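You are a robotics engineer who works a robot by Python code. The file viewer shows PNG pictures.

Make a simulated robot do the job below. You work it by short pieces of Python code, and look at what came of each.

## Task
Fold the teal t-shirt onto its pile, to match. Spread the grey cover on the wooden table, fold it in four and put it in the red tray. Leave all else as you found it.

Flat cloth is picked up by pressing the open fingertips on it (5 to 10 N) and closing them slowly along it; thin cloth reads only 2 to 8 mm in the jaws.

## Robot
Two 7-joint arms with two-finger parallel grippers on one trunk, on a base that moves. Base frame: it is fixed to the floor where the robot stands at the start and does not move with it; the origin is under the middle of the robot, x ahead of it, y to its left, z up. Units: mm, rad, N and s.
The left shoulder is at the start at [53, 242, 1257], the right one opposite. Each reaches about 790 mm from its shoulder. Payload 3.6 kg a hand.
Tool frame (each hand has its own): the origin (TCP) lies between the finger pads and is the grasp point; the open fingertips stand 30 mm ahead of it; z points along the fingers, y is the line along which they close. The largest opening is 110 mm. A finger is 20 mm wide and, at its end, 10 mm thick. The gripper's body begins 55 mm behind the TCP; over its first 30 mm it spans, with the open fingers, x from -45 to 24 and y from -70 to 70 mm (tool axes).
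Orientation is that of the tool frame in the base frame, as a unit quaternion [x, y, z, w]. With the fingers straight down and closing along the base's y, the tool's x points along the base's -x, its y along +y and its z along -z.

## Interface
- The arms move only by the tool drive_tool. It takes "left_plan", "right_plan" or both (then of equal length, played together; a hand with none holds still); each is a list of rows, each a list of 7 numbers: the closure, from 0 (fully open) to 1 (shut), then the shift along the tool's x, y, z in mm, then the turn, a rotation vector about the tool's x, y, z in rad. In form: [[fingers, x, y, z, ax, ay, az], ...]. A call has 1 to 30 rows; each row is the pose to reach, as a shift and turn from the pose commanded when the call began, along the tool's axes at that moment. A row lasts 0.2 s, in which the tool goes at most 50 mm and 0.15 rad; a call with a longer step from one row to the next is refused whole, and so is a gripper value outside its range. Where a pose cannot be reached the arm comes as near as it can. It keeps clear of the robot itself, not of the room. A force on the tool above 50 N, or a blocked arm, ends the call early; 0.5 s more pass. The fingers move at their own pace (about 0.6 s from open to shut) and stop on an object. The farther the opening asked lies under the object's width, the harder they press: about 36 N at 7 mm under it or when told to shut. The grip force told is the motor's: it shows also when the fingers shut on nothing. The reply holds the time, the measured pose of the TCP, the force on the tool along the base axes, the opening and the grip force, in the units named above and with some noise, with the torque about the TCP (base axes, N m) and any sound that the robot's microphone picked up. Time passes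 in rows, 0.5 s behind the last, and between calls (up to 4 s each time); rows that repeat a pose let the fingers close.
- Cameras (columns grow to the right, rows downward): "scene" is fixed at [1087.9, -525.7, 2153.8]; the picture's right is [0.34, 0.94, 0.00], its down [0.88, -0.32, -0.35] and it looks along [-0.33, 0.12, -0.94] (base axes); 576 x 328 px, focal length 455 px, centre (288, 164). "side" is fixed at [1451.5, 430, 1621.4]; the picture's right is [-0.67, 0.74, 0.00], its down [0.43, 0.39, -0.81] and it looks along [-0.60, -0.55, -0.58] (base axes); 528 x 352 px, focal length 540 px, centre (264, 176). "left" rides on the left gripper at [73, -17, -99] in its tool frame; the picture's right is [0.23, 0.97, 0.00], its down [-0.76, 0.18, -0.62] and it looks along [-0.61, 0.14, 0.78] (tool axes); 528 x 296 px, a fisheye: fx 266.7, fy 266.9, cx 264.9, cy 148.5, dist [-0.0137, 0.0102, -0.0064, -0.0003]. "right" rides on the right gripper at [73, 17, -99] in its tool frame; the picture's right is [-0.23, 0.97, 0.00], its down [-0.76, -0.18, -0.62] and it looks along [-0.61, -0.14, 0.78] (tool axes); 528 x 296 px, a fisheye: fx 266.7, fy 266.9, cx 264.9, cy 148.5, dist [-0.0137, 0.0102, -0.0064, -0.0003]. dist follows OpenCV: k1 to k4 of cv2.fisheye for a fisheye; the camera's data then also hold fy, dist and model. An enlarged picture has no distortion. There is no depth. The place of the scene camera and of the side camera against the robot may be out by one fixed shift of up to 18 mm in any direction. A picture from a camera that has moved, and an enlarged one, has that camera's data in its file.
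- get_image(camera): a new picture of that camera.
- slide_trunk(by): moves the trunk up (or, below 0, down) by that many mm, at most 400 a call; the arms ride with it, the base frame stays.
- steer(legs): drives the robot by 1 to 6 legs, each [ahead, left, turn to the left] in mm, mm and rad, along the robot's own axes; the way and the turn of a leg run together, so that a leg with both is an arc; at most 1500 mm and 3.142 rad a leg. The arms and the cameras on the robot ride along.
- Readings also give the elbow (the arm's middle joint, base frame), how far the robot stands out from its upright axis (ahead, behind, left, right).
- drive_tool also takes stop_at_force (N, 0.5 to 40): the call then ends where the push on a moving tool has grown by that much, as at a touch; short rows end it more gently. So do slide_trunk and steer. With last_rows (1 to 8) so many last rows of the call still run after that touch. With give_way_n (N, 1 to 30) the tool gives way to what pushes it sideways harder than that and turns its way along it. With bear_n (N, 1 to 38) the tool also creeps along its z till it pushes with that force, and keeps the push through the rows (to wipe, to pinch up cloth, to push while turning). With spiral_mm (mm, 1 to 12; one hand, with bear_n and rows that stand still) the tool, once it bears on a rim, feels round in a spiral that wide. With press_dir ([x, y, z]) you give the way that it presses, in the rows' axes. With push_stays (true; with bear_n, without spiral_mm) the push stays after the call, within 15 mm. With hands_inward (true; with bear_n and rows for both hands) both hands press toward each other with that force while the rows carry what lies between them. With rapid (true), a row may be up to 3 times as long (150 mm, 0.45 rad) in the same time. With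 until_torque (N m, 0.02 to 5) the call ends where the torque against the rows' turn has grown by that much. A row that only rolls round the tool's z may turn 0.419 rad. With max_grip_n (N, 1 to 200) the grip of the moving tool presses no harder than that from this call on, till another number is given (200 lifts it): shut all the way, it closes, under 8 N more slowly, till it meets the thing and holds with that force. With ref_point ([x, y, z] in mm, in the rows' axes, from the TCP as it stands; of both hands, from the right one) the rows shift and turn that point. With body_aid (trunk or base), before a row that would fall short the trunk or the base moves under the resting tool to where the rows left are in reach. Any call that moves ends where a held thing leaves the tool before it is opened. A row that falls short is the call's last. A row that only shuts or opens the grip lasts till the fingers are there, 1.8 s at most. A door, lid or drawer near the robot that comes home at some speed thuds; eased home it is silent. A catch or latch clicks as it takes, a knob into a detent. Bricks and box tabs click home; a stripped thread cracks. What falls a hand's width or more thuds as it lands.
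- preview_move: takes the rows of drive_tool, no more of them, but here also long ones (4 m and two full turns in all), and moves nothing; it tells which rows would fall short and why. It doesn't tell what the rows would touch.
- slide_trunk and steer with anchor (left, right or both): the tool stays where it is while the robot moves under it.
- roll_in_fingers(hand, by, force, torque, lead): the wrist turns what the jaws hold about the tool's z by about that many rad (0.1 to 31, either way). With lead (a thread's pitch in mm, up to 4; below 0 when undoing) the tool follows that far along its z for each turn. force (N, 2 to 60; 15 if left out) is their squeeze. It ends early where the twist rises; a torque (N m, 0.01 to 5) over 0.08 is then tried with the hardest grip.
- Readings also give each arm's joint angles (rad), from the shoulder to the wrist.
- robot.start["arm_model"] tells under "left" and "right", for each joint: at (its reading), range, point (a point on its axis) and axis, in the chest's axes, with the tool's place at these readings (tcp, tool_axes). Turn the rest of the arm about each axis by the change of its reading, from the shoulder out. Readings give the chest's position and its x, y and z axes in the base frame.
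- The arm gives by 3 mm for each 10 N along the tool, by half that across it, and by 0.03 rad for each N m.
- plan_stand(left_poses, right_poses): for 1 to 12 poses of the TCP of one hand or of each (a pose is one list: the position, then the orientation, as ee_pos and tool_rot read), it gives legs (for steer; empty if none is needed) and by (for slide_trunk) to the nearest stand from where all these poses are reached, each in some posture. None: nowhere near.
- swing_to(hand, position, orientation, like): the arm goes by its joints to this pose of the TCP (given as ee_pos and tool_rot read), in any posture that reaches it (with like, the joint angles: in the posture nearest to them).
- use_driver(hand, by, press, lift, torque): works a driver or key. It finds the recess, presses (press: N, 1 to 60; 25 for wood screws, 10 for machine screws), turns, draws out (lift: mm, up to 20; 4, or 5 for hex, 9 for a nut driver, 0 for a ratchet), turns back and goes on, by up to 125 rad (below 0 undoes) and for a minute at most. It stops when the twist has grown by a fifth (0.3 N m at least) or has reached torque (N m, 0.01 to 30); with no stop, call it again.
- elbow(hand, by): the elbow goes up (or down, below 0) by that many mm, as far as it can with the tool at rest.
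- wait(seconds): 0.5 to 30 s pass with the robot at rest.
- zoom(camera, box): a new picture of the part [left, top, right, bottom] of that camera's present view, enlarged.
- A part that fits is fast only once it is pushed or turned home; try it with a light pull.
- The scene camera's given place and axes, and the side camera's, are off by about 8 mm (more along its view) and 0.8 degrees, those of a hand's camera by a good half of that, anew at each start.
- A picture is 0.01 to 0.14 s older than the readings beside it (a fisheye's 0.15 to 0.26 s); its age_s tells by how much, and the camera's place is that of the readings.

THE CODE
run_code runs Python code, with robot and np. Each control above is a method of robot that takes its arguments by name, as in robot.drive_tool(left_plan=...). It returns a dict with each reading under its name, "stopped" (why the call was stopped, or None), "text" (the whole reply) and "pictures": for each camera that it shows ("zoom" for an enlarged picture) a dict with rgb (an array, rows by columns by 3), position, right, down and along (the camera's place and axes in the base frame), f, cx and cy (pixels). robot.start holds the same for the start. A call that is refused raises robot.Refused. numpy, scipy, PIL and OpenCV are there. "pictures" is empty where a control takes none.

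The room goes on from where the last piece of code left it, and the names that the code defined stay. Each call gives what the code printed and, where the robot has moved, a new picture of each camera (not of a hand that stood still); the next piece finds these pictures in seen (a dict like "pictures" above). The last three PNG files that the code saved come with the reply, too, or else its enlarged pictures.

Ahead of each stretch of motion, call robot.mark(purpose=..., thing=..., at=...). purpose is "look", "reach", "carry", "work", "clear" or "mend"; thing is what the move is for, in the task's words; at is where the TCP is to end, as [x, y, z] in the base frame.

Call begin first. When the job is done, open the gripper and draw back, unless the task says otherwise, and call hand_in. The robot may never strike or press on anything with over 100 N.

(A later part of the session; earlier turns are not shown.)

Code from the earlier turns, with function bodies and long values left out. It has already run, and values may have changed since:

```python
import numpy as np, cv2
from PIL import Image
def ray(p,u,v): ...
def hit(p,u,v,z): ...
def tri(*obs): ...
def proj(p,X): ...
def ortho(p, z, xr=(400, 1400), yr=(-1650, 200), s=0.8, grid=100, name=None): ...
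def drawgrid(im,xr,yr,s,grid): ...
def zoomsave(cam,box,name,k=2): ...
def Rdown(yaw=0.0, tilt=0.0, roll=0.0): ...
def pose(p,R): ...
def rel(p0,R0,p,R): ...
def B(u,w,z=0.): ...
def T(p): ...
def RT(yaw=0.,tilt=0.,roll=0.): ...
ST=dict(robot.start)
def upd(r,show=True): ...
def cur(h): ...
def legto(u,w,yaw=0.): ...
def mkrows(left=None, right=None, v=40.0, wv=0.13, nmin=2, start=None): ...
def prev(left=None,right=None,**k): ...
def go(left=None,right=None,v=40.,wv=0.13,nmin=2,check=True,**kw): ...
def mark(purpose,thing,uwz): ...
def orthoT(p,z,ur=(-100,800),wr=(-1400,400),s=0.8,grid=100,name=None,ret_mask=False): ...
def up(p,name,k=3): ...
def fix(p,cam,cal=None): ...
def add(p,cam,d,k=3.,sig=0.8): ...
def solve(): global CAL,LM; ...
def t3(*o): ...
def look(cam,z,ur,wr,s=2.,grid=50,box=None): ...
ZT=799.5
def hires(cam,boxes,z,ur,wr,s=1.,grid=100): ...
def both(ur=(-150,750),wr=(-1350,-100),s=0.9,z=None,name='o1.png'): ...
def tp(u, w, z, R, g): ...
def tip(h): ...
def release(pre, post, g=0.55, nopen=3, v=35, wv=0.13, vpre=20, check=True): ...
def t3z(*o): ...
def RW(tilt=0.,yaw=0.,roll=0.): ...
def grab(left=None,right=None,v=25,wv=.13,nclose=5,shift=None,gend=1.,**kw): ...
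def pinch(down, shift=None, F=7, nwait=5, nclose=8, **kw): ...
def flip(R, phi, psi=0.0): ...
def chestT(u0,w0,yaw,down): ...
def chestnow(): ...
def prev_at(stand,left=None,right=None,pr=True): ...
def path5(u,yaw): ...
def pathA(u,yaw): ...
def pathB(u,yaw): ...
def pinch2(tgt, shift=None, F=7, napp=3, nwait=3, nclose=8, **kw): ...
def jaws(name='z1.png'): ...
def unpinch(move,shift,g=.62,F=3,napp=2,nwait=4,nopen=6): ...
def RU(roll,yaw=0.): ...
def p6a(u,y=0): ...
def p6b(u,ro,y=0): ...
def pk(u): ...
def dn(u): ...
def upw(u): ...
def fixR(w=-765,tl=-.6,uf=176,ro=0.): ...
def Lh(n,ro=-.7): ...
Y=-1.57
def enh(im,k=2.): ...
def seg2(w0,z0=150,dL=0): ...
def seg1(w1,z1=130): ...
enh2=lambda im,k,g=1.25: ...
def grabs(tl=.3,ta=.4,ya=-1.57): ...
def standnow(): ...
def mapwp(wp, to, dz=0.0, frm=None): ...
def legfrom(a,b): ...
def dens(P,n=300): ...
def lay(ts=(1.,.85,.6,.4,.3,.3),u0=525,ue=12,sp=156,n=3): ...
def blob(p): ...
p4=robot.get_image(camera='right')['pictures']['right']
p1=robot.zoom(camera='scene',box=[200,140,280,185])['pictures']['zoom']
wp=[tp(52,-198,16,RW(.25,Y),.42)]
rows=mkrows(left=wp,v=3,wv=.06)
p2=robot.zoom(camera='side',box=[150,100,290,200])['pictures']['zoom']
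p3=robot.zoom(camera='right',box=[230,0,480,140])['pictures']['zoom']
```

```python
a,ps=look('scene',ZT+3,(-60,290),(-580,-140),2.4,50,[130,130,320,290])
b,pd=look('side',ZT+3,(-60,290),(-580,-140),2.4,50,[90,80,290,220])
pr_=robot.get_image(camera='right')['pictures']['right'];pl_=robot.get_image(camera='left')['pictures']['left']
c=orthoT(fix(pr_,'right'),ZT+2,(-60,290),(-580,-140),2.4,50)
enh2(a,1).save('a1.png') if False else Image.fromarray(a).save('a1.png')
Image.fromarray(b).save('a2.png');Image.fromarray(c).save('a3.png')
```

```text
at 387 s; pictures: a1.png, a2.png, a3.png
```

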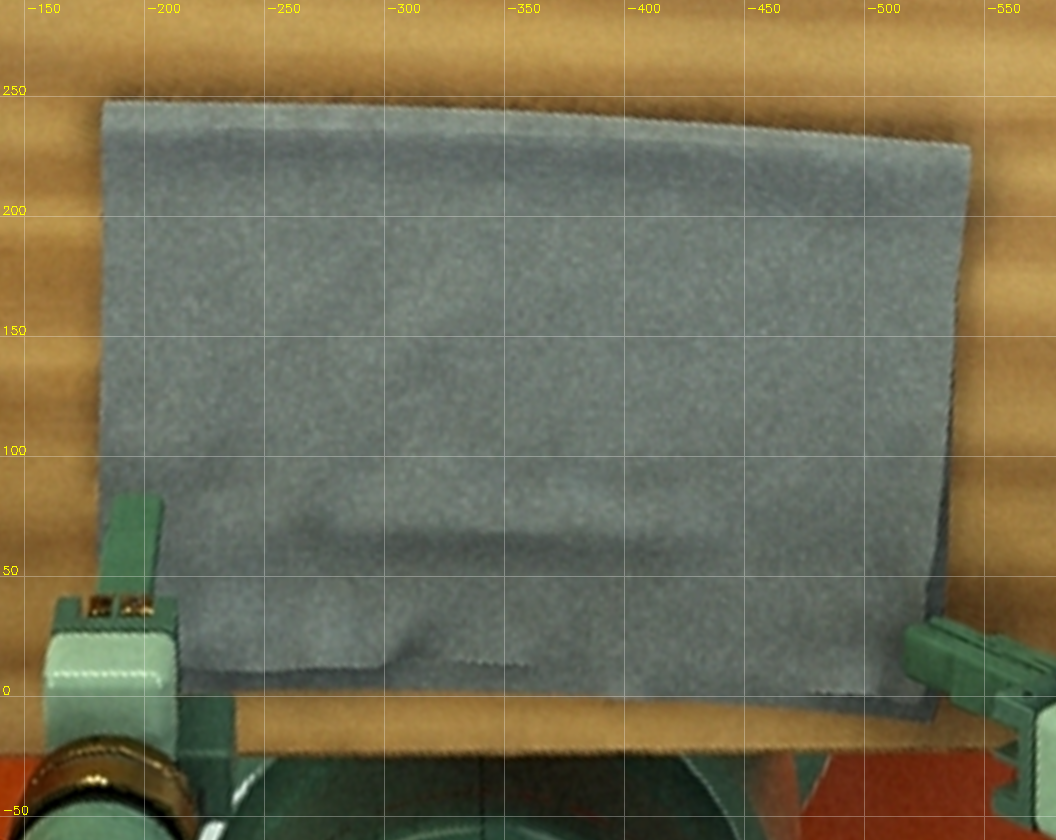

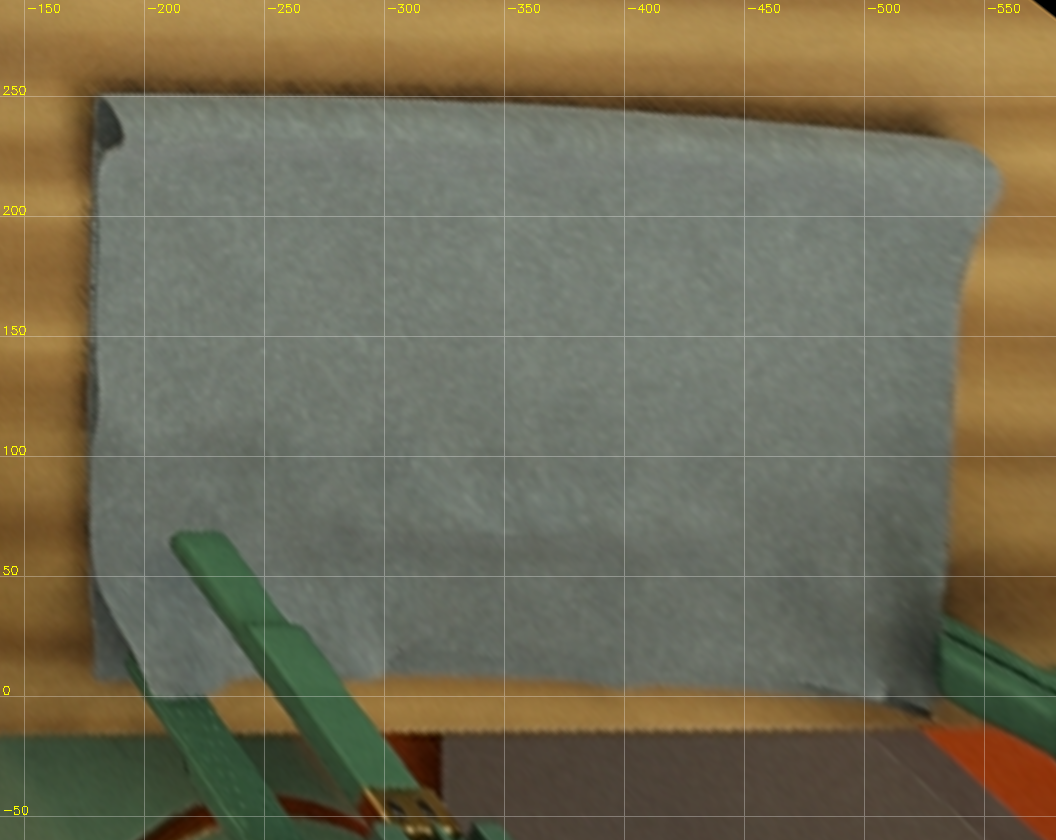

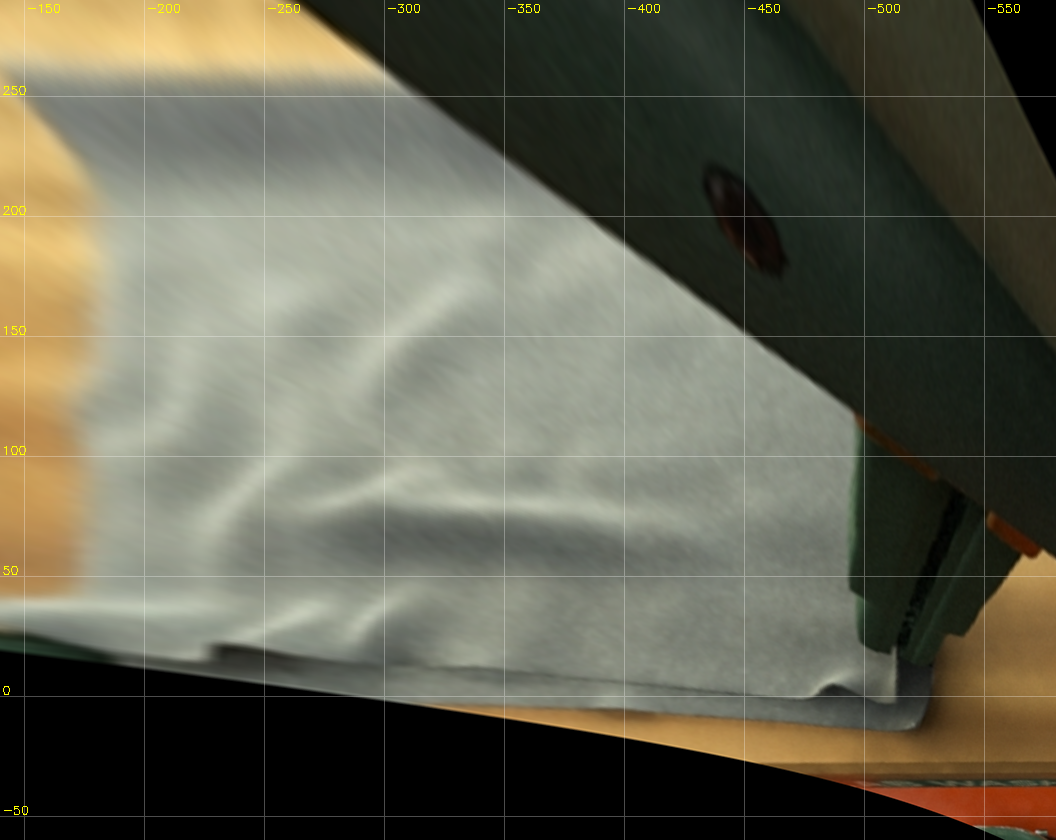

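```python
PI=np.pi
def fold2wps(yl,yr,rl=-.45,rr=-.45):
    L=[tp(192,-513,40,RW(0,yl,.04),.5),tp(192,-513,0,RW(0,yl,.04),.5),tp(194,-487,0,RW(0,yl,.04),1),tp(197,-440,70,RW(0,yl,0),1),tp(201,-360,115,RW(0,yl,rl*.4),1),tp(205,-290,65,RW(0,yl,rl*.8),1),tp(208,-235,14,RW(0,yl,rl),1),tp(208,-170,20,RW(0,yl,rl*.6),.5),tp(208,-207,0,RW(0,yl,-.05),.5)]
    R=[tp(18,-504,40,RW(0,yr,.04),.5),tp(18,-504,0,RW(0,yr,.04),.5),tp(20,-478,0,RW(0,yr,.04),1),tp(23,-435,70,RW(0,yr,0),1),tp(27,-357,115,RW(0,yr,rr*.4),1),tp(31,-290,65,RW(0,yr,rr*.8),1),tp(34,-235,14,RW(0,yr,rr),1),tp(34,-170,20,RW(0,yr,rr*.6),.5),tp(34,-207,0,RW(0,yr,-.05),.5)]
    return L,R
print(ST['left_joint_angles'] if 'left_joint_angles' in ST else list(ST.keys()))
```

```text
['stopped', 'text', 'time_s', 'left_ee_pos', 'left_tool_rot', 'left_wrist_force', 'left_moment', 'left_grip_width', 'left_finger_force', 'left_joint angles', 'left_elbow', 'right_ee_pos', 'right_tool_rot', 'right_wrist_force', 'right_moment', 'right_grip_width', 'right_finger_force', 'right_joint angles', 'right_elbow', 'trunk travel left (down, up)', 'robot x, y, heading', 'stands out', 'chest position', 'chest axes', 'pictures', 'arm_model', "left joints allow a turn about the tool's z of", "right joints allow a turn about the tool's z of", 'left_mean force', 'right_mean force', 'left_still pressing with', 'stopped in row 11 (right hand)']
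at 387 s; pictures: none, as the robot has not moved
```

```python
print(ST['left_joint angles'],ST['right_joint angles'],ST["right joints allow a turn about the tool's z of"])
def lead(h,wp,n=2):
    # intermediate waypoints so that the wrist turns the intended way
    return wp
L,R=fold2wps(-PI,-PI)
def withlead(L,R,yl,yr):
    Lp=[tp(120,-300,120,RW(0,(yl+Y)/2,0),.5)]+L
    Rp=[tp(20,-520,80,RW(0,yr/2,0.2),.5)]+R
    return Lp,Rp
for st in [(-280,-250,-.5,20),(-280,-250,-.5,60),(-300,-250,-.7,40),(-260,-230,-.7,40),(-300,-300,-.35,40)]:
    prev_at(st,*withlead(L,R,-PI,-PI))
```

```text
[1.052, 0.728, -1.815, 2.32, 1.086, -1.789, 0.721] [0.948, 1.232, -1.759, 2.149, -1.854, 0.525, -2.597] [5.76, -0.349]
(-280, -250, -0.5, 20) right hand would fall short: row 8, 9, 10 (row 8: joint 2, 5 at its end ; short by 68.0 mm and 0.105 rad; no clear posture reaches the last pose from here; it does with the base -71.0 mm ahead and 71.0 to the left and the trunk moved by -300.0; with body_aid the robot looks for a place from which the rows a
(-280, -250, -0.5, 60) right hand would fall short: row 8, 9, 10 (row 8: joint 2, 5 at its end ; short by 69.0 mm and 0.105 rad; no clear posture reaches the last pose from here; it does with the base -71.0 mm ahead and 71.0 to the left and the trunk moved by -150.0; with body_aid the robot looks for a place from which the rows a
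(-300, -250, -0.7, 40) right hand would fall short: row 7, 8, 9, 10 (row 7: joint 2, 5 at its end ; short by 51.0 mm and 0.14 rad; no clear posture reaches the last pose from here; it does with the base -141.0 mm ahead and 141.0 to the left; )
(-260, -230, -0.7, 40) right hand would fall short: row 7, 8, 9, 10 (row 7: joint 2, 5 at its end ; short by 20.0 mm and 0.035 rad; no clear posture reaches the last pose from here; it does with the base -141.0 mm ahead and 141.0 to the left; )
(-300, -300, -0.35, 40) right hand would fall short: row 8, 9, 10 (row 8: joint 2, 5 at its end ; short by 78.0 mm and 0.122 rad; no clear posture reaches the last pose from here; it does with the base -71.0 mm ahead and 71.0 to the left; it does with the tool turned by [0.175, 0.489, -0.017] rad about the base axes; with body_aid
at 387 s; pictures: scene, side
```

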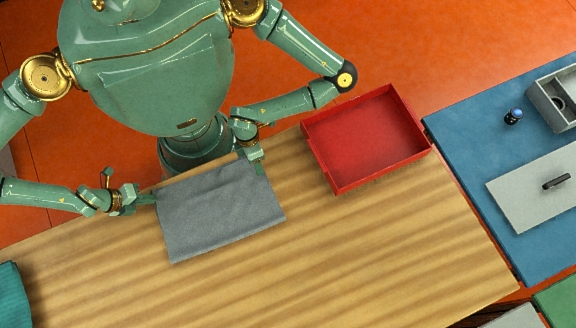

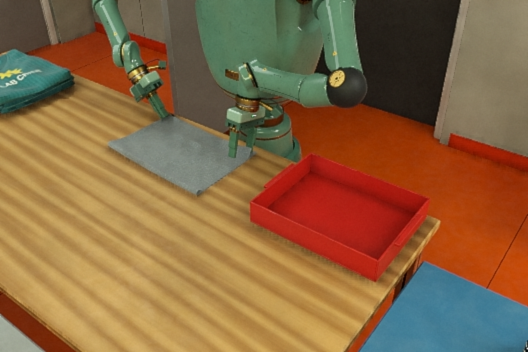

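```python
print(ST['stands out'])
ok=[]
for yaw in(-.6,-.8,-1.0):
  for u0 in(-250,-290):
    for w0 in(-200,-150,-100,-50):
        st=(u0,w0,yaw,50)
        if prev_at(st,*withlead(L,R,-PI,-PI),pr=False): ok.append(st)
print(ok)
```

```text
[340.0, 310.0, 500.0, 600.0]
[]
at 387 s; pictures: scene, side
```

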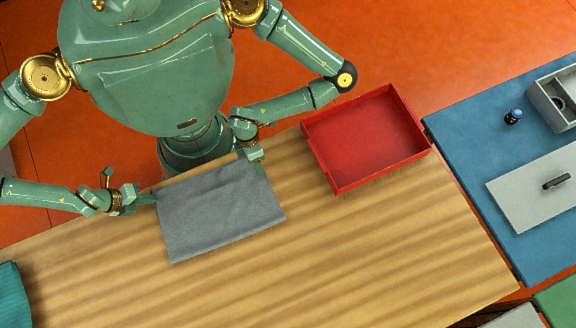

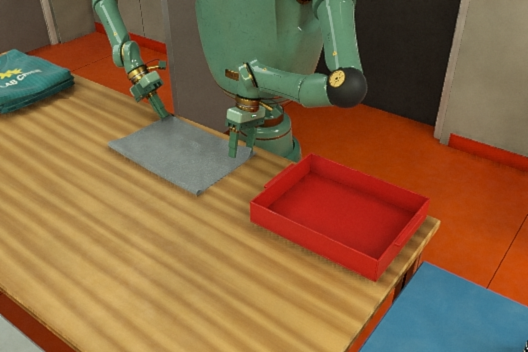

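```python
import re
def why(st,L,R):
    c1,R1=chestT(*st);c0,R0=chestnow();M=R0*R1.inv();out={}
    for h,w in(('left',L),('right',R)):
        if not w: continue
        p0,Rc=cur(h);out[h+'_plan']=[[g]+rel(p0,Rc,c0+M.apply(B(*p)-c1),M*R_) for p,R_,g in w]
    t=robot.preview_move(**out)['text']
    if t.startswith('every row'): return 'OK'
    return ' | '.join(m[0][0]+':'+m[1]+' '+m[2].replace('(1 is at the shoulder)','')+' '+m[3] for m in re.findall(r'(left|right) hand would fall short: row ([\d, ]+)\(row \d+: ([^;]*); short by ([^;]*);',t)) or t[:200]
for yaw in(-.6,-.8,-1.0):
  for u0 in(-260,):
    for w0 in(-200,-150,-100):
        st=(u0,w0,yaw,50);print(st,why(st,*withlead(L,R,-PI,-PI)))
```

```text
(-260, -200, -0.6, 50) r:8, 9, 10  joint 2, 5 at its end  44.0 mm and 0.07 rad
(-260, -150, -0.6, 50) l:2, 3  joint 2 at its end  5.0 mm and 0.017 rad | r:9  joint 2, 5 at its end  42.0 mm and 0.14 rad
(-260, -100, -0.6, 50) l:2, 3, 4, 5  joint 2 at its end  48.0 mm and 0.157 rad
(-260, -200, -0.8, 50) r:7, 8, 9, 10  joint 2, 5 at its end  21.0 mm and 0.052 rad
(-260, -150, -0.8, 50) r:8, 9, 10  joint 2, 5 at its end  55.0 mm and 0.07 rad
(-260, -100, -0.8, 50) l:3  the arm is stretched 39.0 mm and 0.0 rad | r:8, 9  joint 2, 5 at its end  10.0 mm and 0.017 rad
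(-260, -200, -1.0, 50) l:1  joint 4 at its end  82.0 mm and 0.122 rad | r:7, 8, 9, 10  joint 2, 5 at its end  76.0 mm and 0.175 rad
(-260, -150, -1.0, 50) r:7, 8, 9, 10  joint 2, 5 at its end  34.0 mm and 0.07 rad
(-260, -100, -1.0, 50) r:8, 9, 10  joint 2, 5 at its end  73.0 mm and 0.087 rad
at 387 s; pictures: scene, side
```

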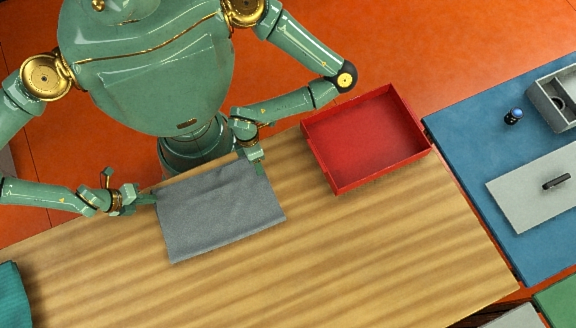

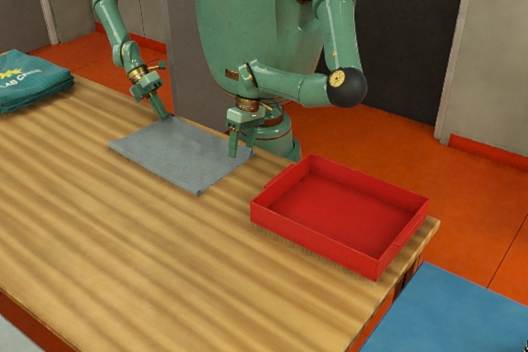

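```python
for rr in(-.3,-.1):
  L,R=fold2wps(-PI,-PI,-.45,rr)
  for st in[(-260,-180,-.6,50),(-320,-180,-.6,50),(-320,-200,-.45,90),(-360,-220,-.45,120),(-300,-150,-.75,90),(-380,-260,-.3,150)]:
        print(rr,st,why(st,*withlead(L,R,-PI,-PI)))
```

```text
-0.3 (-260, -180, -0.6, 50) r:9  joint 2, 5 at its end  36.0 mm and 0.087 rad
-0.3 (-320, -180, -0.6, 50) l:2, 3  the arm is stretched 8.0 mm and 0.017 rad | r:8, 9, 10  joint 2, 5 at its end  15.0 mm and 0.017 rad
-0.3 (-320, -200, -0.45, 90) l:2, 3  joint 2 at its end  8.0 mm and 0.017 rad | r:9  joint 2, 5 at its end  33.0 mm and 0.052 rad
-0.3 (-360, -220, -0.45, 120) l:3  the arm is stretched 30.0 mm and 0.0 rad | r:8, 9, 10  joint 2, 5 at its end  20.0 mm and 0.017 rad
-0.3 (-300, -150, -0.75, 90) r:8, 9, 10  joint 2, 5 at its end  29.0 mm and 0.017 rad
-0.3 (-380, -260, -0.3, 150) l:2, 3  joint 2 at its end  12.0 mm and 0.035 rad | r:8, 9, 10  joint 2 at its end  9.0 mm and 0.0 rad
-0.1 (-260, -180, -0.6, 50) OK
-0.1 (-320, -180, -0.6, 50) l:2, 3  the arm is stretched 8.0 mm and 0.017 rad | r:9, 10  joint 2, 5 at its end  27.0 mm and 0.017 rad
-0.1 (-320, -200, -0.45, 90) l:2, 3  joint 2 at its end  8.0 mm and 0.017 rad
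-0.1 (-360, -220, -0.45, 120) l:3  the arm is stretched 30.0 mm and 0.0 rad | r:9, 10  joint 2 at its end  36.0 mm and 0.035 rad
-0.1 (-300, -150, -0.75, 90) r:9, 10  joint 2, 5 at its end  40.0 mm and 0.017 rad
-0.1 (-380, -260, -0.3, 150) l:2, 3  joint 2 at its end  12.0 mm and 0.035 rad | r:9, 10  joint 2 at its end  25.0 mm and 0.017 rad
at 387 s; pictures: scene, side
```

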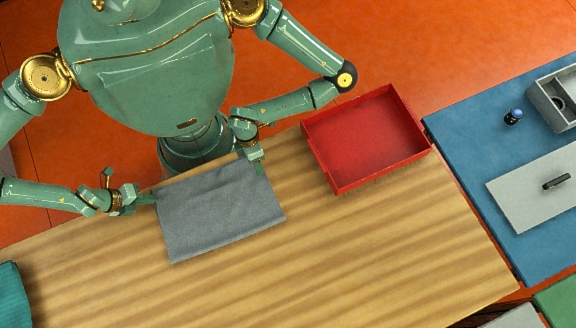

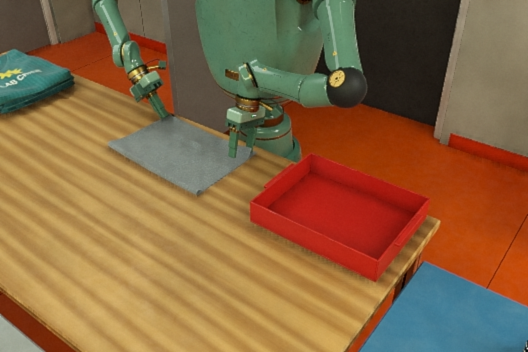

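```python
def fold2wps(yl,yr,rl=-.45,rr=-.3):
    L=[tp(192,-513,40,RW(0,yl,.04),.5),tp(192,-513,0,RW(0,yl,.04),.5),tp(194,-487,0,RW(0,yl,.04),1),tp(197,-440,70,RW(0,yl,0),1),tp(201,-360,115,RW(0,yl,rl*.4),1),tp(205,-290,65,RW(0,yl,rl*.8),1),tp(208,-235,14,RW(0,yl,rl),1),tp(208,-170,20,RW(0,yl,rl*.6),.5),tp(208,-207,0,RW(0,yl,-.05),.5)]
    R=[tp(18,-504,40,RW(0,yr,.04),.5),tp(18,-504,0,RW(0,yr,.04),.5),tp(20,-478,0,RW(0,yr,.04),1),tp(23,-435,70,RW(0,yr,0),1),tp(27,-357,115,RW(0,yr,rr*.4),1),tp(31,-290,65,RW(0,yr,rr*.8),1),tp(34,-235,14,RW(0,yr,rr),1),tp(34,-170,20,RW(0,yr,-.05),.5),tp(34,-207,0,RW(0,yr,-.05),.5)]
    return L,R
L,R=fold2wps(-PI,-PI)
for st in[(-260,-180,-.6,20),(-260,-170,-.6,20),(-260,-170,-.6,50),(-255,-160,-.65,20),(-255,-160,-.65,50),(-275,-170,-.6,20),(-275,-170,-.6,50),(-250,-150,-.65,50)]:
        print(st,why(st,*withlead(L,R,-PI,-PI)))
```

```text
(-260, -180, -0.6, 20) l:3  joint 2 at its end  23.0 mm and 0.0 rad
(-260, -170, -0.6, 20) l:2, 3  the arm is stretched 4.0 mm and 0.017 rad
(-260, -170, -0.6, 50) OK
(-255, -160, -0.65, 20) l:3  the arm is stretched 31.0 mm and 0.0 rad
(-255, -160, -0.65, 50) OK
(-275, -170, -0.6, 20) l:2, 3, 4  the arm is stretched 11.0 mm and 0.035 rad
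(-275, -170, -0.6, 50) l:3  the arm is stretched 15.0 mm and 0.0 rad
(-250, -150, -0.65, 50) OK
at 387 s; pictures: scene, side
```

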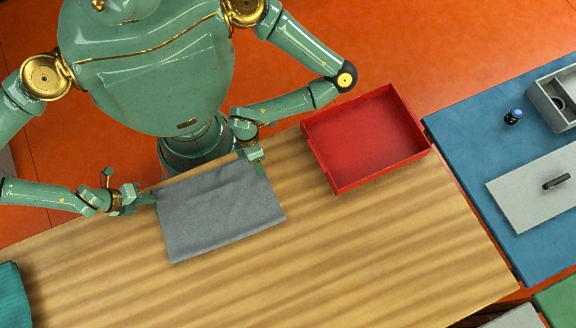

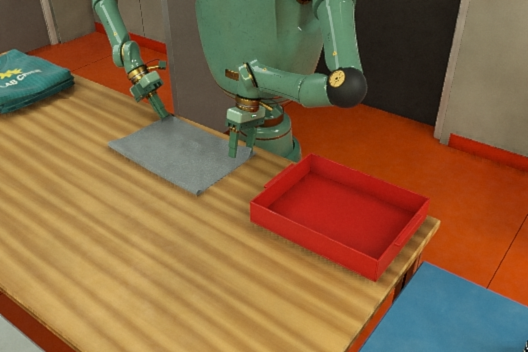

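```python
Lw=[tp(40,-198,19,RW(.2,Y),.42),tp(28,-198,27,RW(.15,Y),.42),tp(24,-198,40,RW(.12,Y),.42),tp(30,-205,75,RW(.08,Y-.1),.45)]
Rw=[tp(13,-522,13,RW(0,0,.7),1),tp(13,-522,14,RW(0,0,.7),.8),tp(13,-536,30,RW(0,0,.7),.75),tp(18,-545,65,RW(0,-.15,.6),.65)]
if prev(Lw,Rw,v=9):
    mark('clear','grey cover',Rw[-1][0])
    r=go(Lw,Rw,v=9)
    a,ps=look('scene',ZT+3,(-60,290),(-580,-140),2.4,50,[130,130,320,290])
    Image.fromarray(a).save('a1.png')
    p2=robot.zoom(camera='side',box=[90,80,290,220])['pictures']['zoom'];enh2(p2['rgb'],2,1.2).save('a2.png')
```

```text
11 rows: every row is in reach
left uwz [  28.1 -204.7  905. ] F [-0.4, 0.2, -0.2] w 60.7 gf 0.0 elb [  42.   81. 1123.]
right uwz [  18.4 -562.3  889.4] F [-0.4, -0.2, -0.2] w 38.2 gf 0.1 elb [-119. -885. 1183.]
stopped: None | base [-247. -342.] 0.0 chest z 1239.1 t 389.0
["left joints allow a turn about the tool's z of: [3.665, -2.269]", "right joints allow a turn about the tool's z of: [5.411, -0.524]"]
at 389 s; pictures: scene, right, left, side, a1.png, a2.png
```

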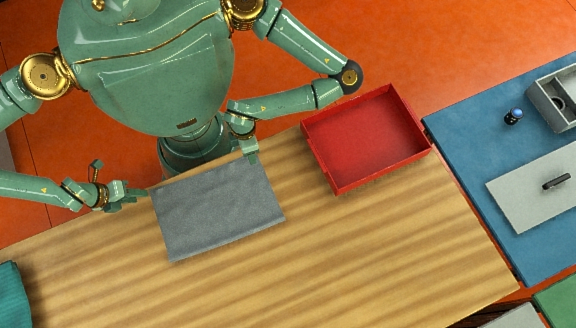

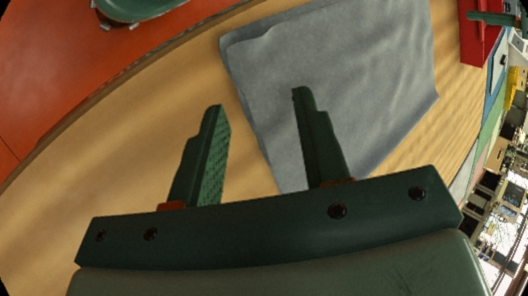

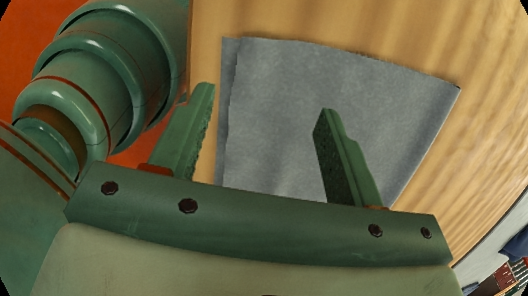

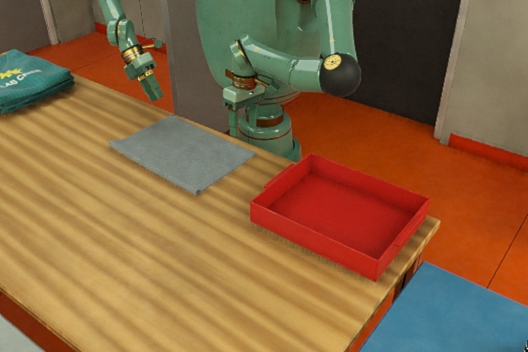

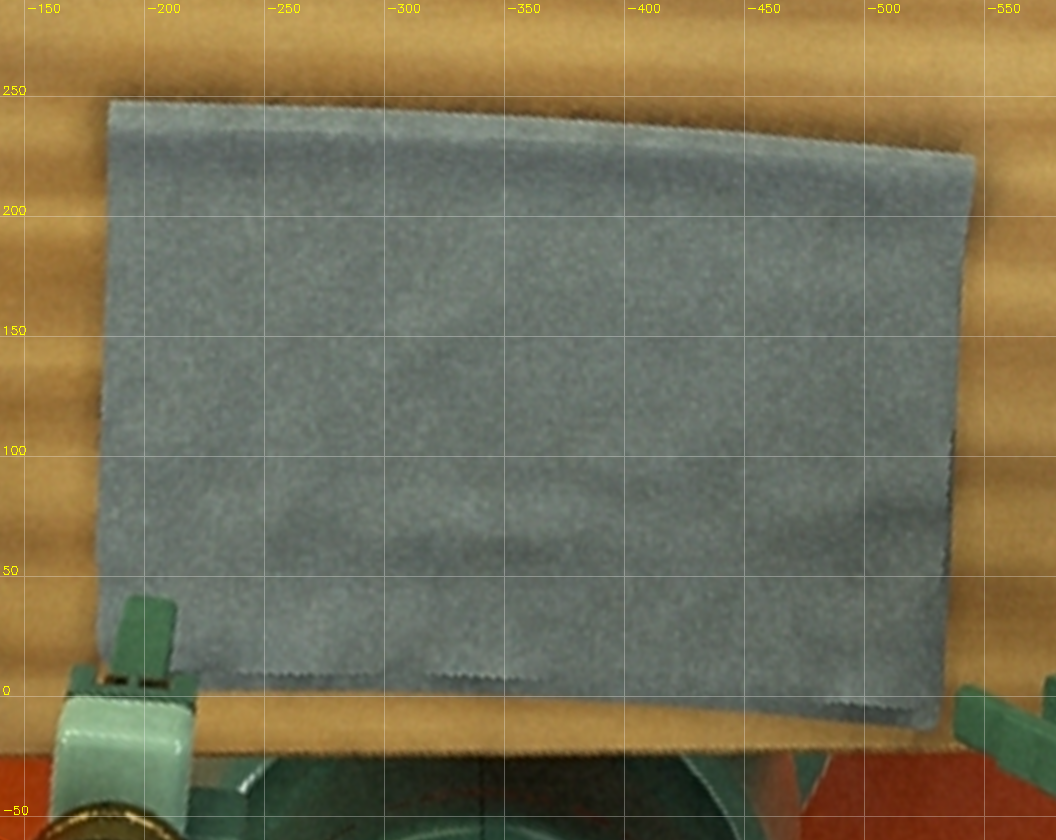

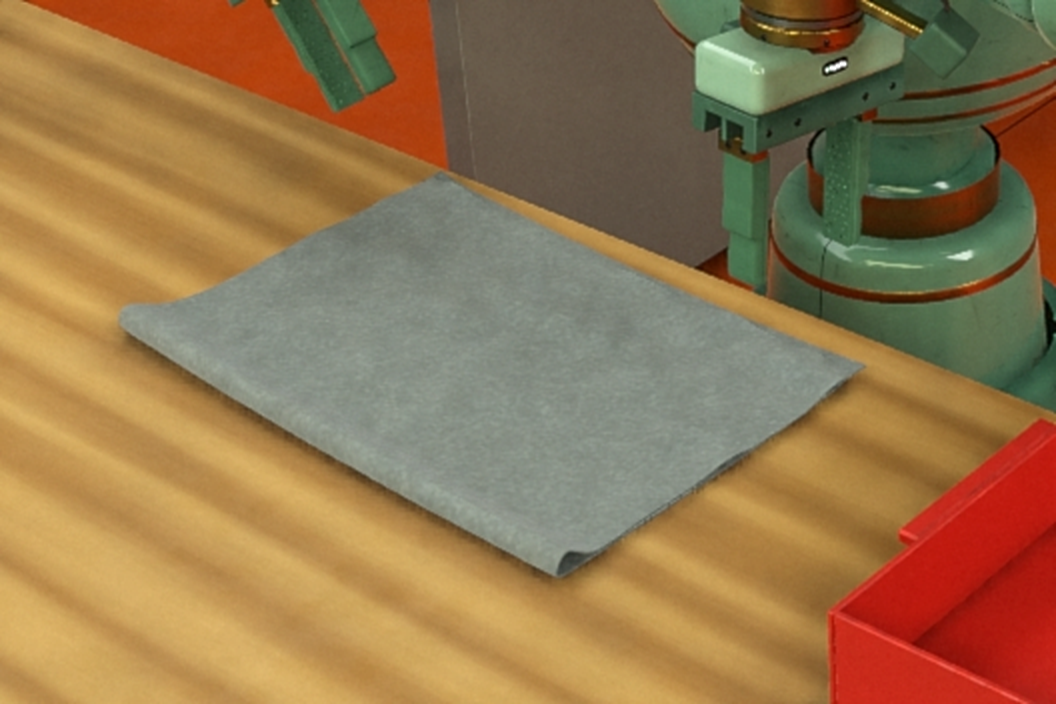

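```python
S2=(-255,-160,-.65)
yp=-PI-.055
Lt=mapwp(tp(186,-514,100,RW(0,yp,.04),.5),S2);Rt=mapwp(tp(16,-506,100,RW(0,yp,.04),.5),S2)
print(np.round(Lt[0]),np.round(Rt[0]))
Lw=[tp(170,-270,110,RW(.0,-2.1,0),.5),Lt]
Rw=[tp(85,-520,100,RW(0,-1.35,.3),.55),Rt]
if prev(Lw,Rw,wv=.145):
    mark('reach','grey cover',(16,-506,ZT+85))
    r=go(Lw,Rw,wv=.145)
    if not r['stopped']:
        r=upd(robot.steer(legs=[legto(*S2)]))
        if not r['stopped']:
            r=upd(robot.slide_trunk(by=-45))
print(tip('left'),tip('right'))
```

```text
[ 319. -358.  929.] [ 179. -455.  929.]
19 rows: every row is in reach
left uwz [ 318.6 -358.6  930. ] F [-0.4, 0.0, -0.1] w 54.6 gf 0.0 elb [ 108. -173. 1156.]
right uwz [ 179.2 -455.   929.2] F [0.1, -0.1, 0.2] w 54.6 gf 0.0 elb [  71. -727. 1131.]
stopped: None | base [-247. -342.] 0.0 chest z 1239.7 t 393.2
["left joints allow a turn about the tool's z of: [1.745, -4.189]", "right joints allow a turn about the tool's z of: [3.142, -3.316]"]
left uwz [ 187.9 -508.3  929.7] F [-0.3, 0.1, 0.2] w 54.6 gf 0.0 elb [ 131. -233. 1156.]
right uwz [  18.3 -502.6  929.2] F [-0.3, -0.1, 0.0] w 54.6 gf 0.1 elb [-231. -655. 1131.]
stopped: None | base [-254. -156.] -0.649 chest z 1239.5 t 395.4
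left uwz [ 188.4 -507.9  886. ] F [-0.3, 0.2, 0.3] w 54.6 gf 0.0 elb [ 130. -231. 1068.]
right uwz [  17.8 -502.   884.6] F [-0.3, 0.2, 0.1] w 54.6 gf 0.1 elb [-219. -671. 1113.]
stopped: None | base [-254. -156.] -0.647 chest z 1194.5 t 396.6
[ 188.3 -506.9   56.5] [  17.8 -500.9   55.1]
at 397 s; pictures: scene, right, left, side
```

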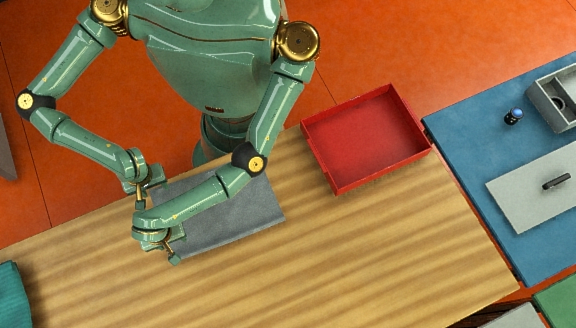

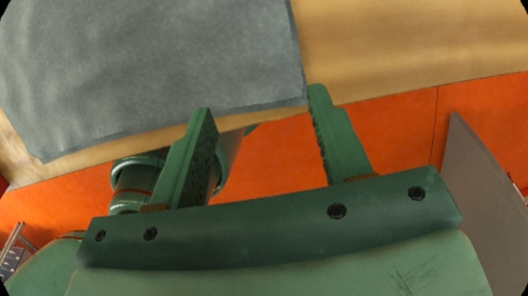

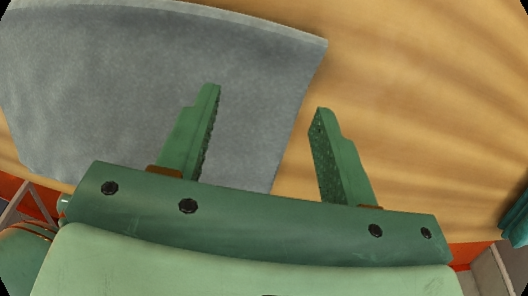

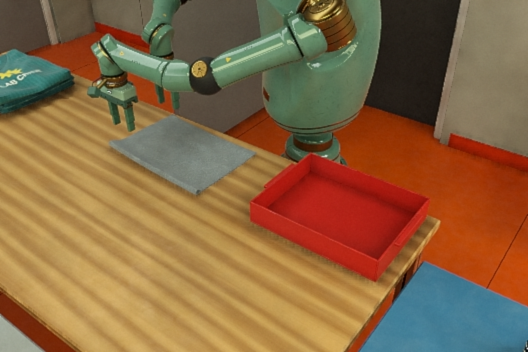

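```python
pr_=seen['right'];pl_=seen['left']
a=orthoT(fix(pl_,'left'),ZT+1,(100,270),(-600,-440),4,20)
b=orthoT(fix(pr_,'right'),ZT+1,(-50,120),(-600,-440),4,20)
enh2(np.hstack([a,b]),1,1.2).save('a1.png')
```

```text
at 397 s; pictures: a1.png
```

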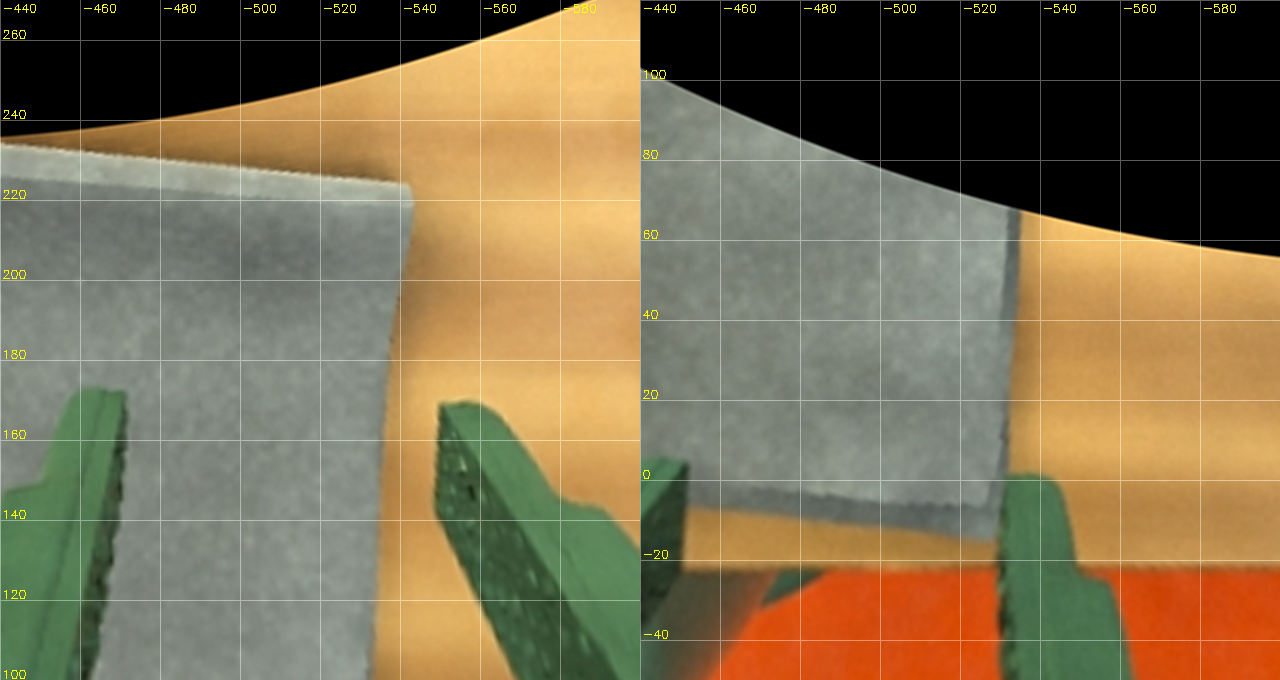

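```python
Rp=RW(0,yp,.04)
Lw=[tp(186,-512,25,Rp,.5),tp(186,-512,7,Rp,.5)];Rw=[tp(16,-506,25,Rp,.5),tp(16,-506,7,Rp,.5)]
L,R=fold2wps(yp,yp)
if prev(Lw+L[2:],Rw+R[2:]):
    mark('reach','grey cover',(16,-480,ZT+29))
    r=go(Lw,Rw,v=22)
    if not r['stopped']:
        r=pinch2({'left':(186,-512,3),'right':(16,-506,3)},{'left':(1.4,25,0),'right':(1.4,25,0)},F=7,napp=2,nwait=3,nclose=12)
        print(tip('left'),tip('right'))
        p2=robot.zoom(camera='side',box=[90,80,230,180])['pictures']['zoom'];enh2(p2['rgb'],2,1.2).save('a2.png')
```

```text
19 rows: every row is in reach
left uwz [ 185.7 -512.5  835.8] F [-0.3, -0.2, -0.2] w 54.6 gf 0.1 elb [ 111. -242. 1062.]
right uwz [  15.9 -507.2  836. ] F [-0.3, -0.1, -0.1] w 54.6 gf 0.0 elb [-223. -664. 1088.]
stopped: None | base [-254. -156.] -0.647 chest z 1194.5 t 398.0
["left joints allow a turn about the tool's z of: [1.745, -4.363]", "right joints allow a turn about the tool's z of: [3.142, -3.491]"]
left uwz [ 187.  -489.9  828.5] F [-0.2, -2.2, 6.7] w 3.8 gf 35.8 elb [ 126. -214. 1038.]
right uwz [  18.2 -482.2  829.6] F [-0.8, -0.7, 6.8] w 8.6 gf 35.7 elb [-211. -655. 1079.]
stopped: None | base [-254. -156.] -0.647 chest z 1194.6 t 401.9
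["left joints allow a turn about the tool's z of: [1.745, -4.189]", "right joints allow a turn about the tool's z of: [2.967, -3.665]"]
[ 187.1 -488.8   -1. ] [ 1.83e+01 -4.81e+02  1.00e-01]
at 402 s; pictures: scene, right, left, side, a2.png
```

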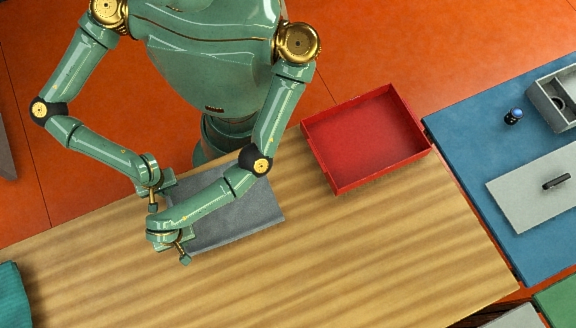

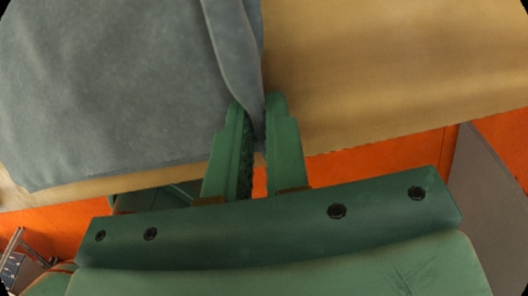

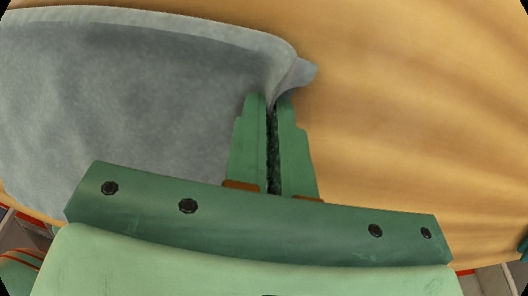

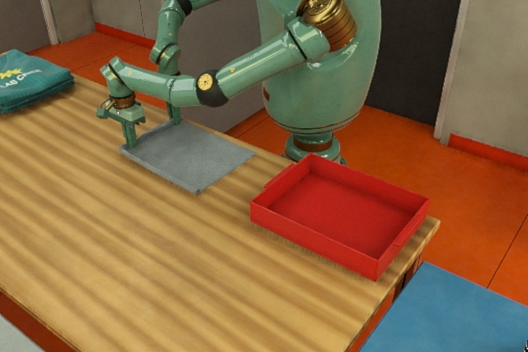

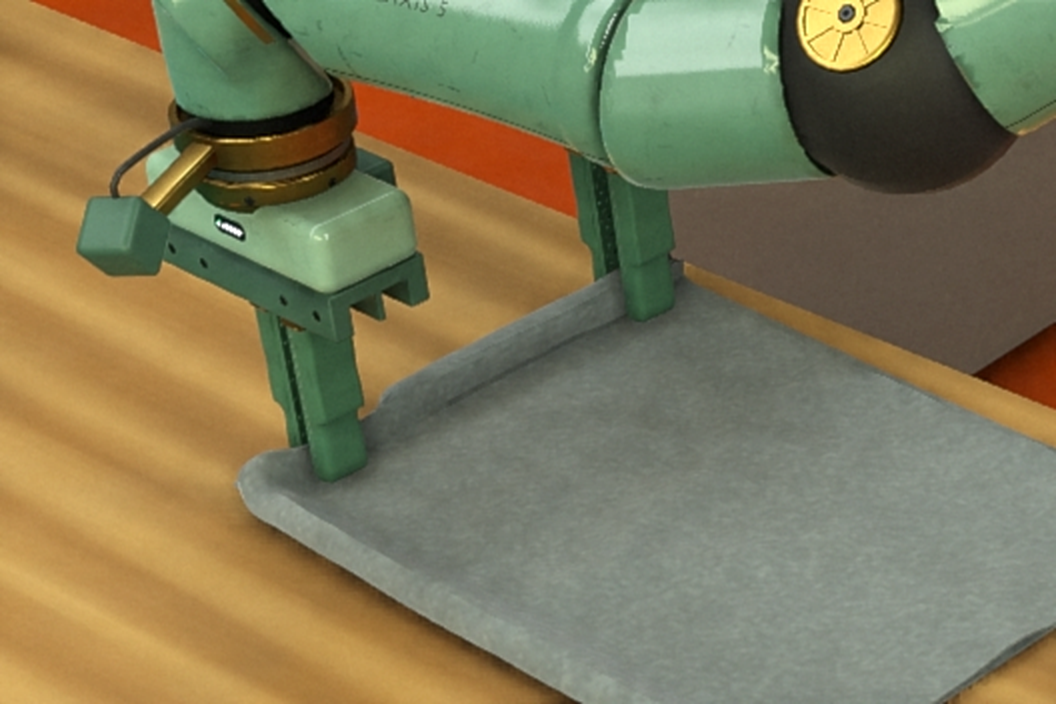

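```python
p1=robot.zoom(camera='right',box=[170,0,330,190])['pictures']['zoom']
p2=robot.zoom(camera='left',box=[200,10,350,160])['pictures']['zoom']
p3=robot.zoom(camera='side',box=[125,100,195,150])['pictures']['zoom']
enh2(p1['rgb'],1.6,1.5).save('a1.png');enh2(p2['rgb'],1.6,1.3).save('a2.png');enh2(p3['rgb'],2,1.3).save('a3.png')
```

```text
at 402 s; pictures: a1.png, a2.png, a3.png
```

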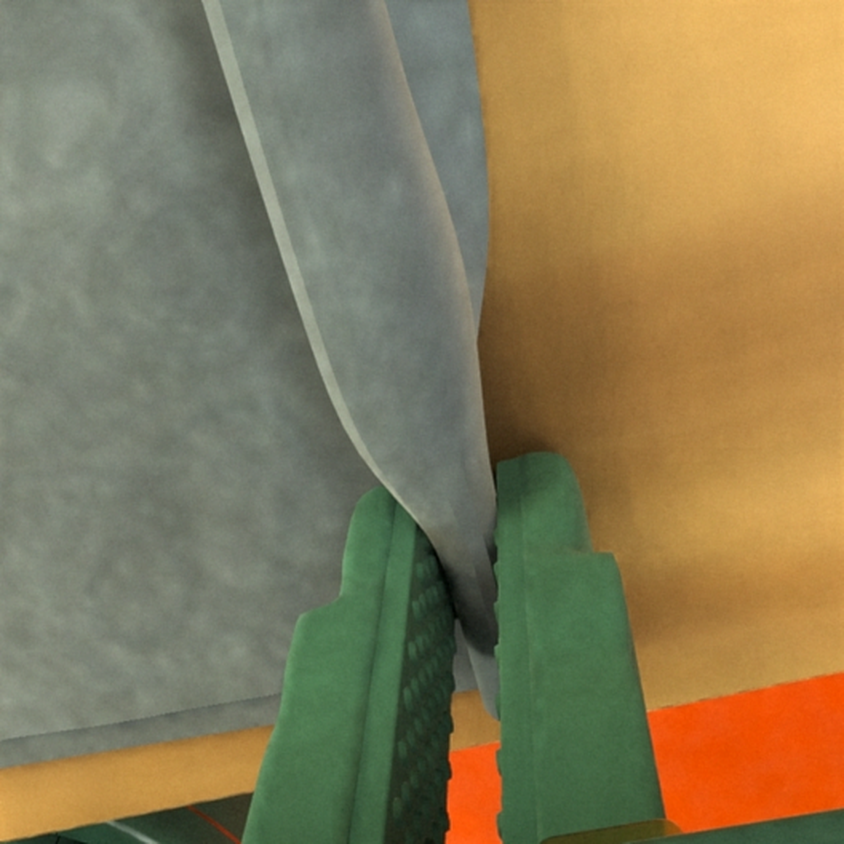

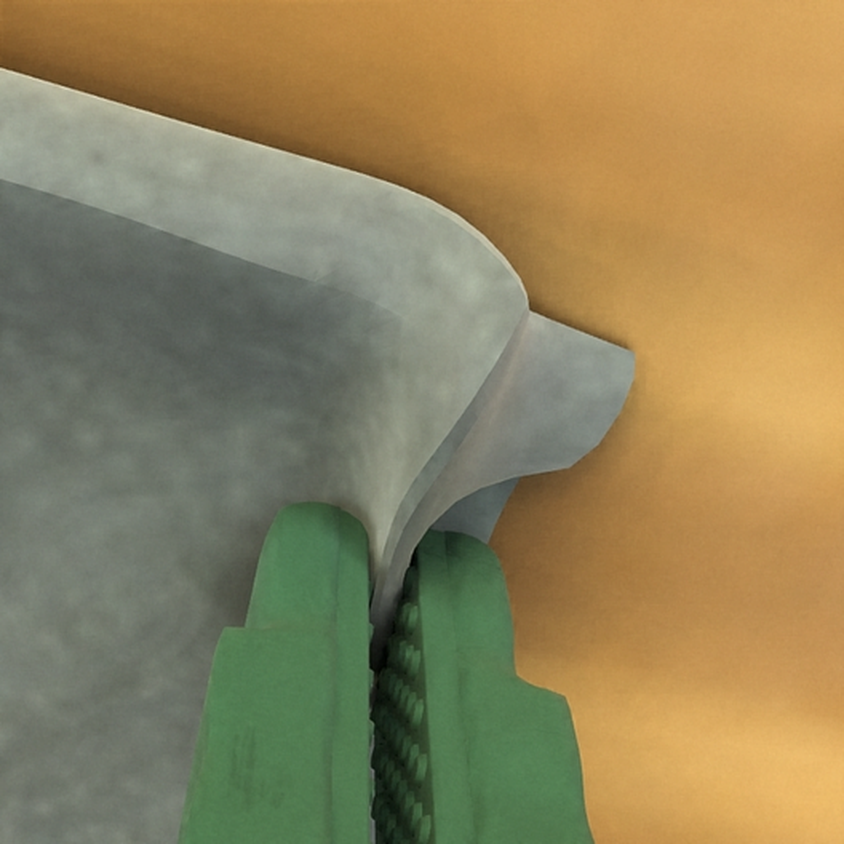

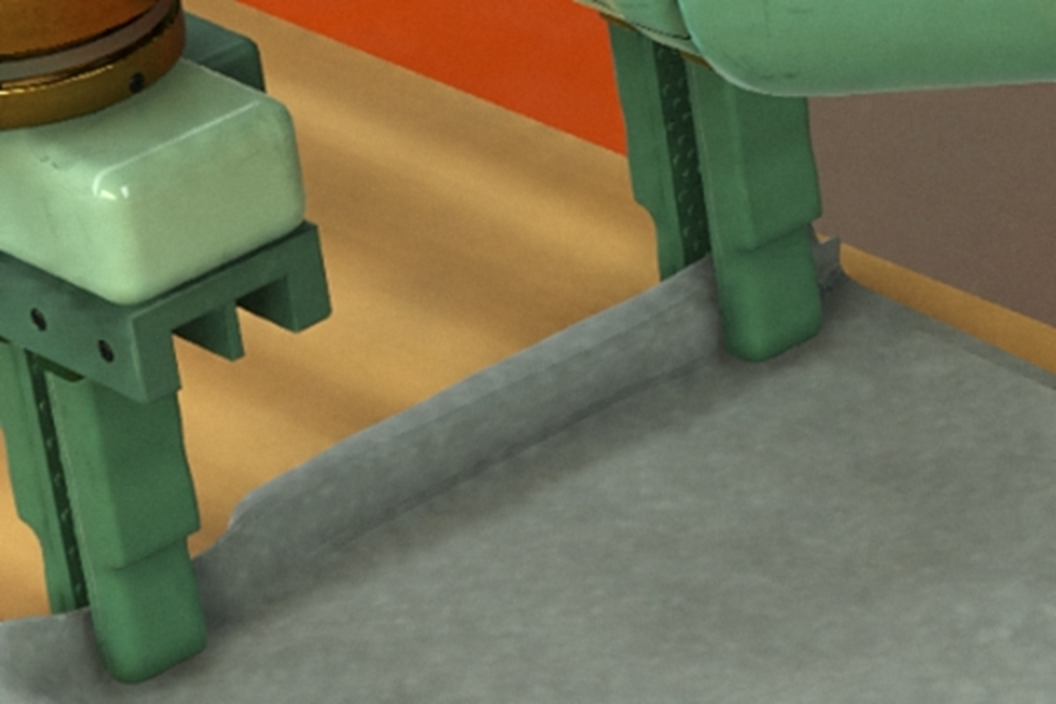

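```python
ye=-PI-.02
def yy(a): return yp+(ye-yp)*a
Lw=[tp(187,-481,20,RW(0,yy(.05),.03),1),tp(188.5,-458,50,RW(0,yy(.15),0),1)]
Rw=[tp(20,-474,20,RW(0,yy(.05),.03),1),tp(23,-452,50,RW(0,yy(.15),0),1)]
L2=[tp(191,-414,88,RW(0,yy(.3),-.08),1),tp(195,-358,108,RW(0,yy(.5),-.18),1),tp(198,-300,82,RW(0,yy(.7),-.32),1),tp(201,-260,45,RW(0,yy(.9),-.42),1),tp(202,-238,20,RW(0,ye,-.45),1)]
R2=[tp(25,-410,88,RW(0,yy(.3),-.06),1),tp(29,-356,108,RW(0,yy(.5),-.13),1),tp(32,-300,82,RW(0,yy(.7),-.22),1),tp(34,-261,45,RW(0,yy(.9),-.28),1),tp(35,-240,20,RW(0,ye,-.3),1)]
if prev(Lw+L2,Rw+R2,v=22):
    mark('work','grey cover',R2[-1][0])
    r=go(Lw,Rw,v=14)
    p3=robot.zoom(camera='side',box=[100,80,230,170])['pictures']['zoom'];enh2(p3['rgb'],2,1.3).save('a3.png')
    p1=robot.zoom(camera='scene',box=[110,160,230,280])['pictures']['zoom'];enh2(p1['rgb'],2,1.3).save('a1.png')
```

```text
17 rows: every row is in reach
left uwz [ 189.5 -456.2  876.7] F [-0.2, 0.1, -0.1] w 3.8 gf 36.1 elb [ 159. -172. 1028.]
right uwz [  23.3 -452.2  877.2] F [-0.3, 0.1, -0.1] w 8.2 gf 33.8 elb [-185. -651. 1104.]
stopped: None | base [-255. -156.] -0.647 chest z 1194.5 t 403.6
["left joints allow a turn about the tool's z of: [2.094, -3.84]", "right joints allow a turn about the tool's z of: [2.967, -3.665]"]
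at 404 s; pictures: scene, right, left, side, a3.png, a1.png
```

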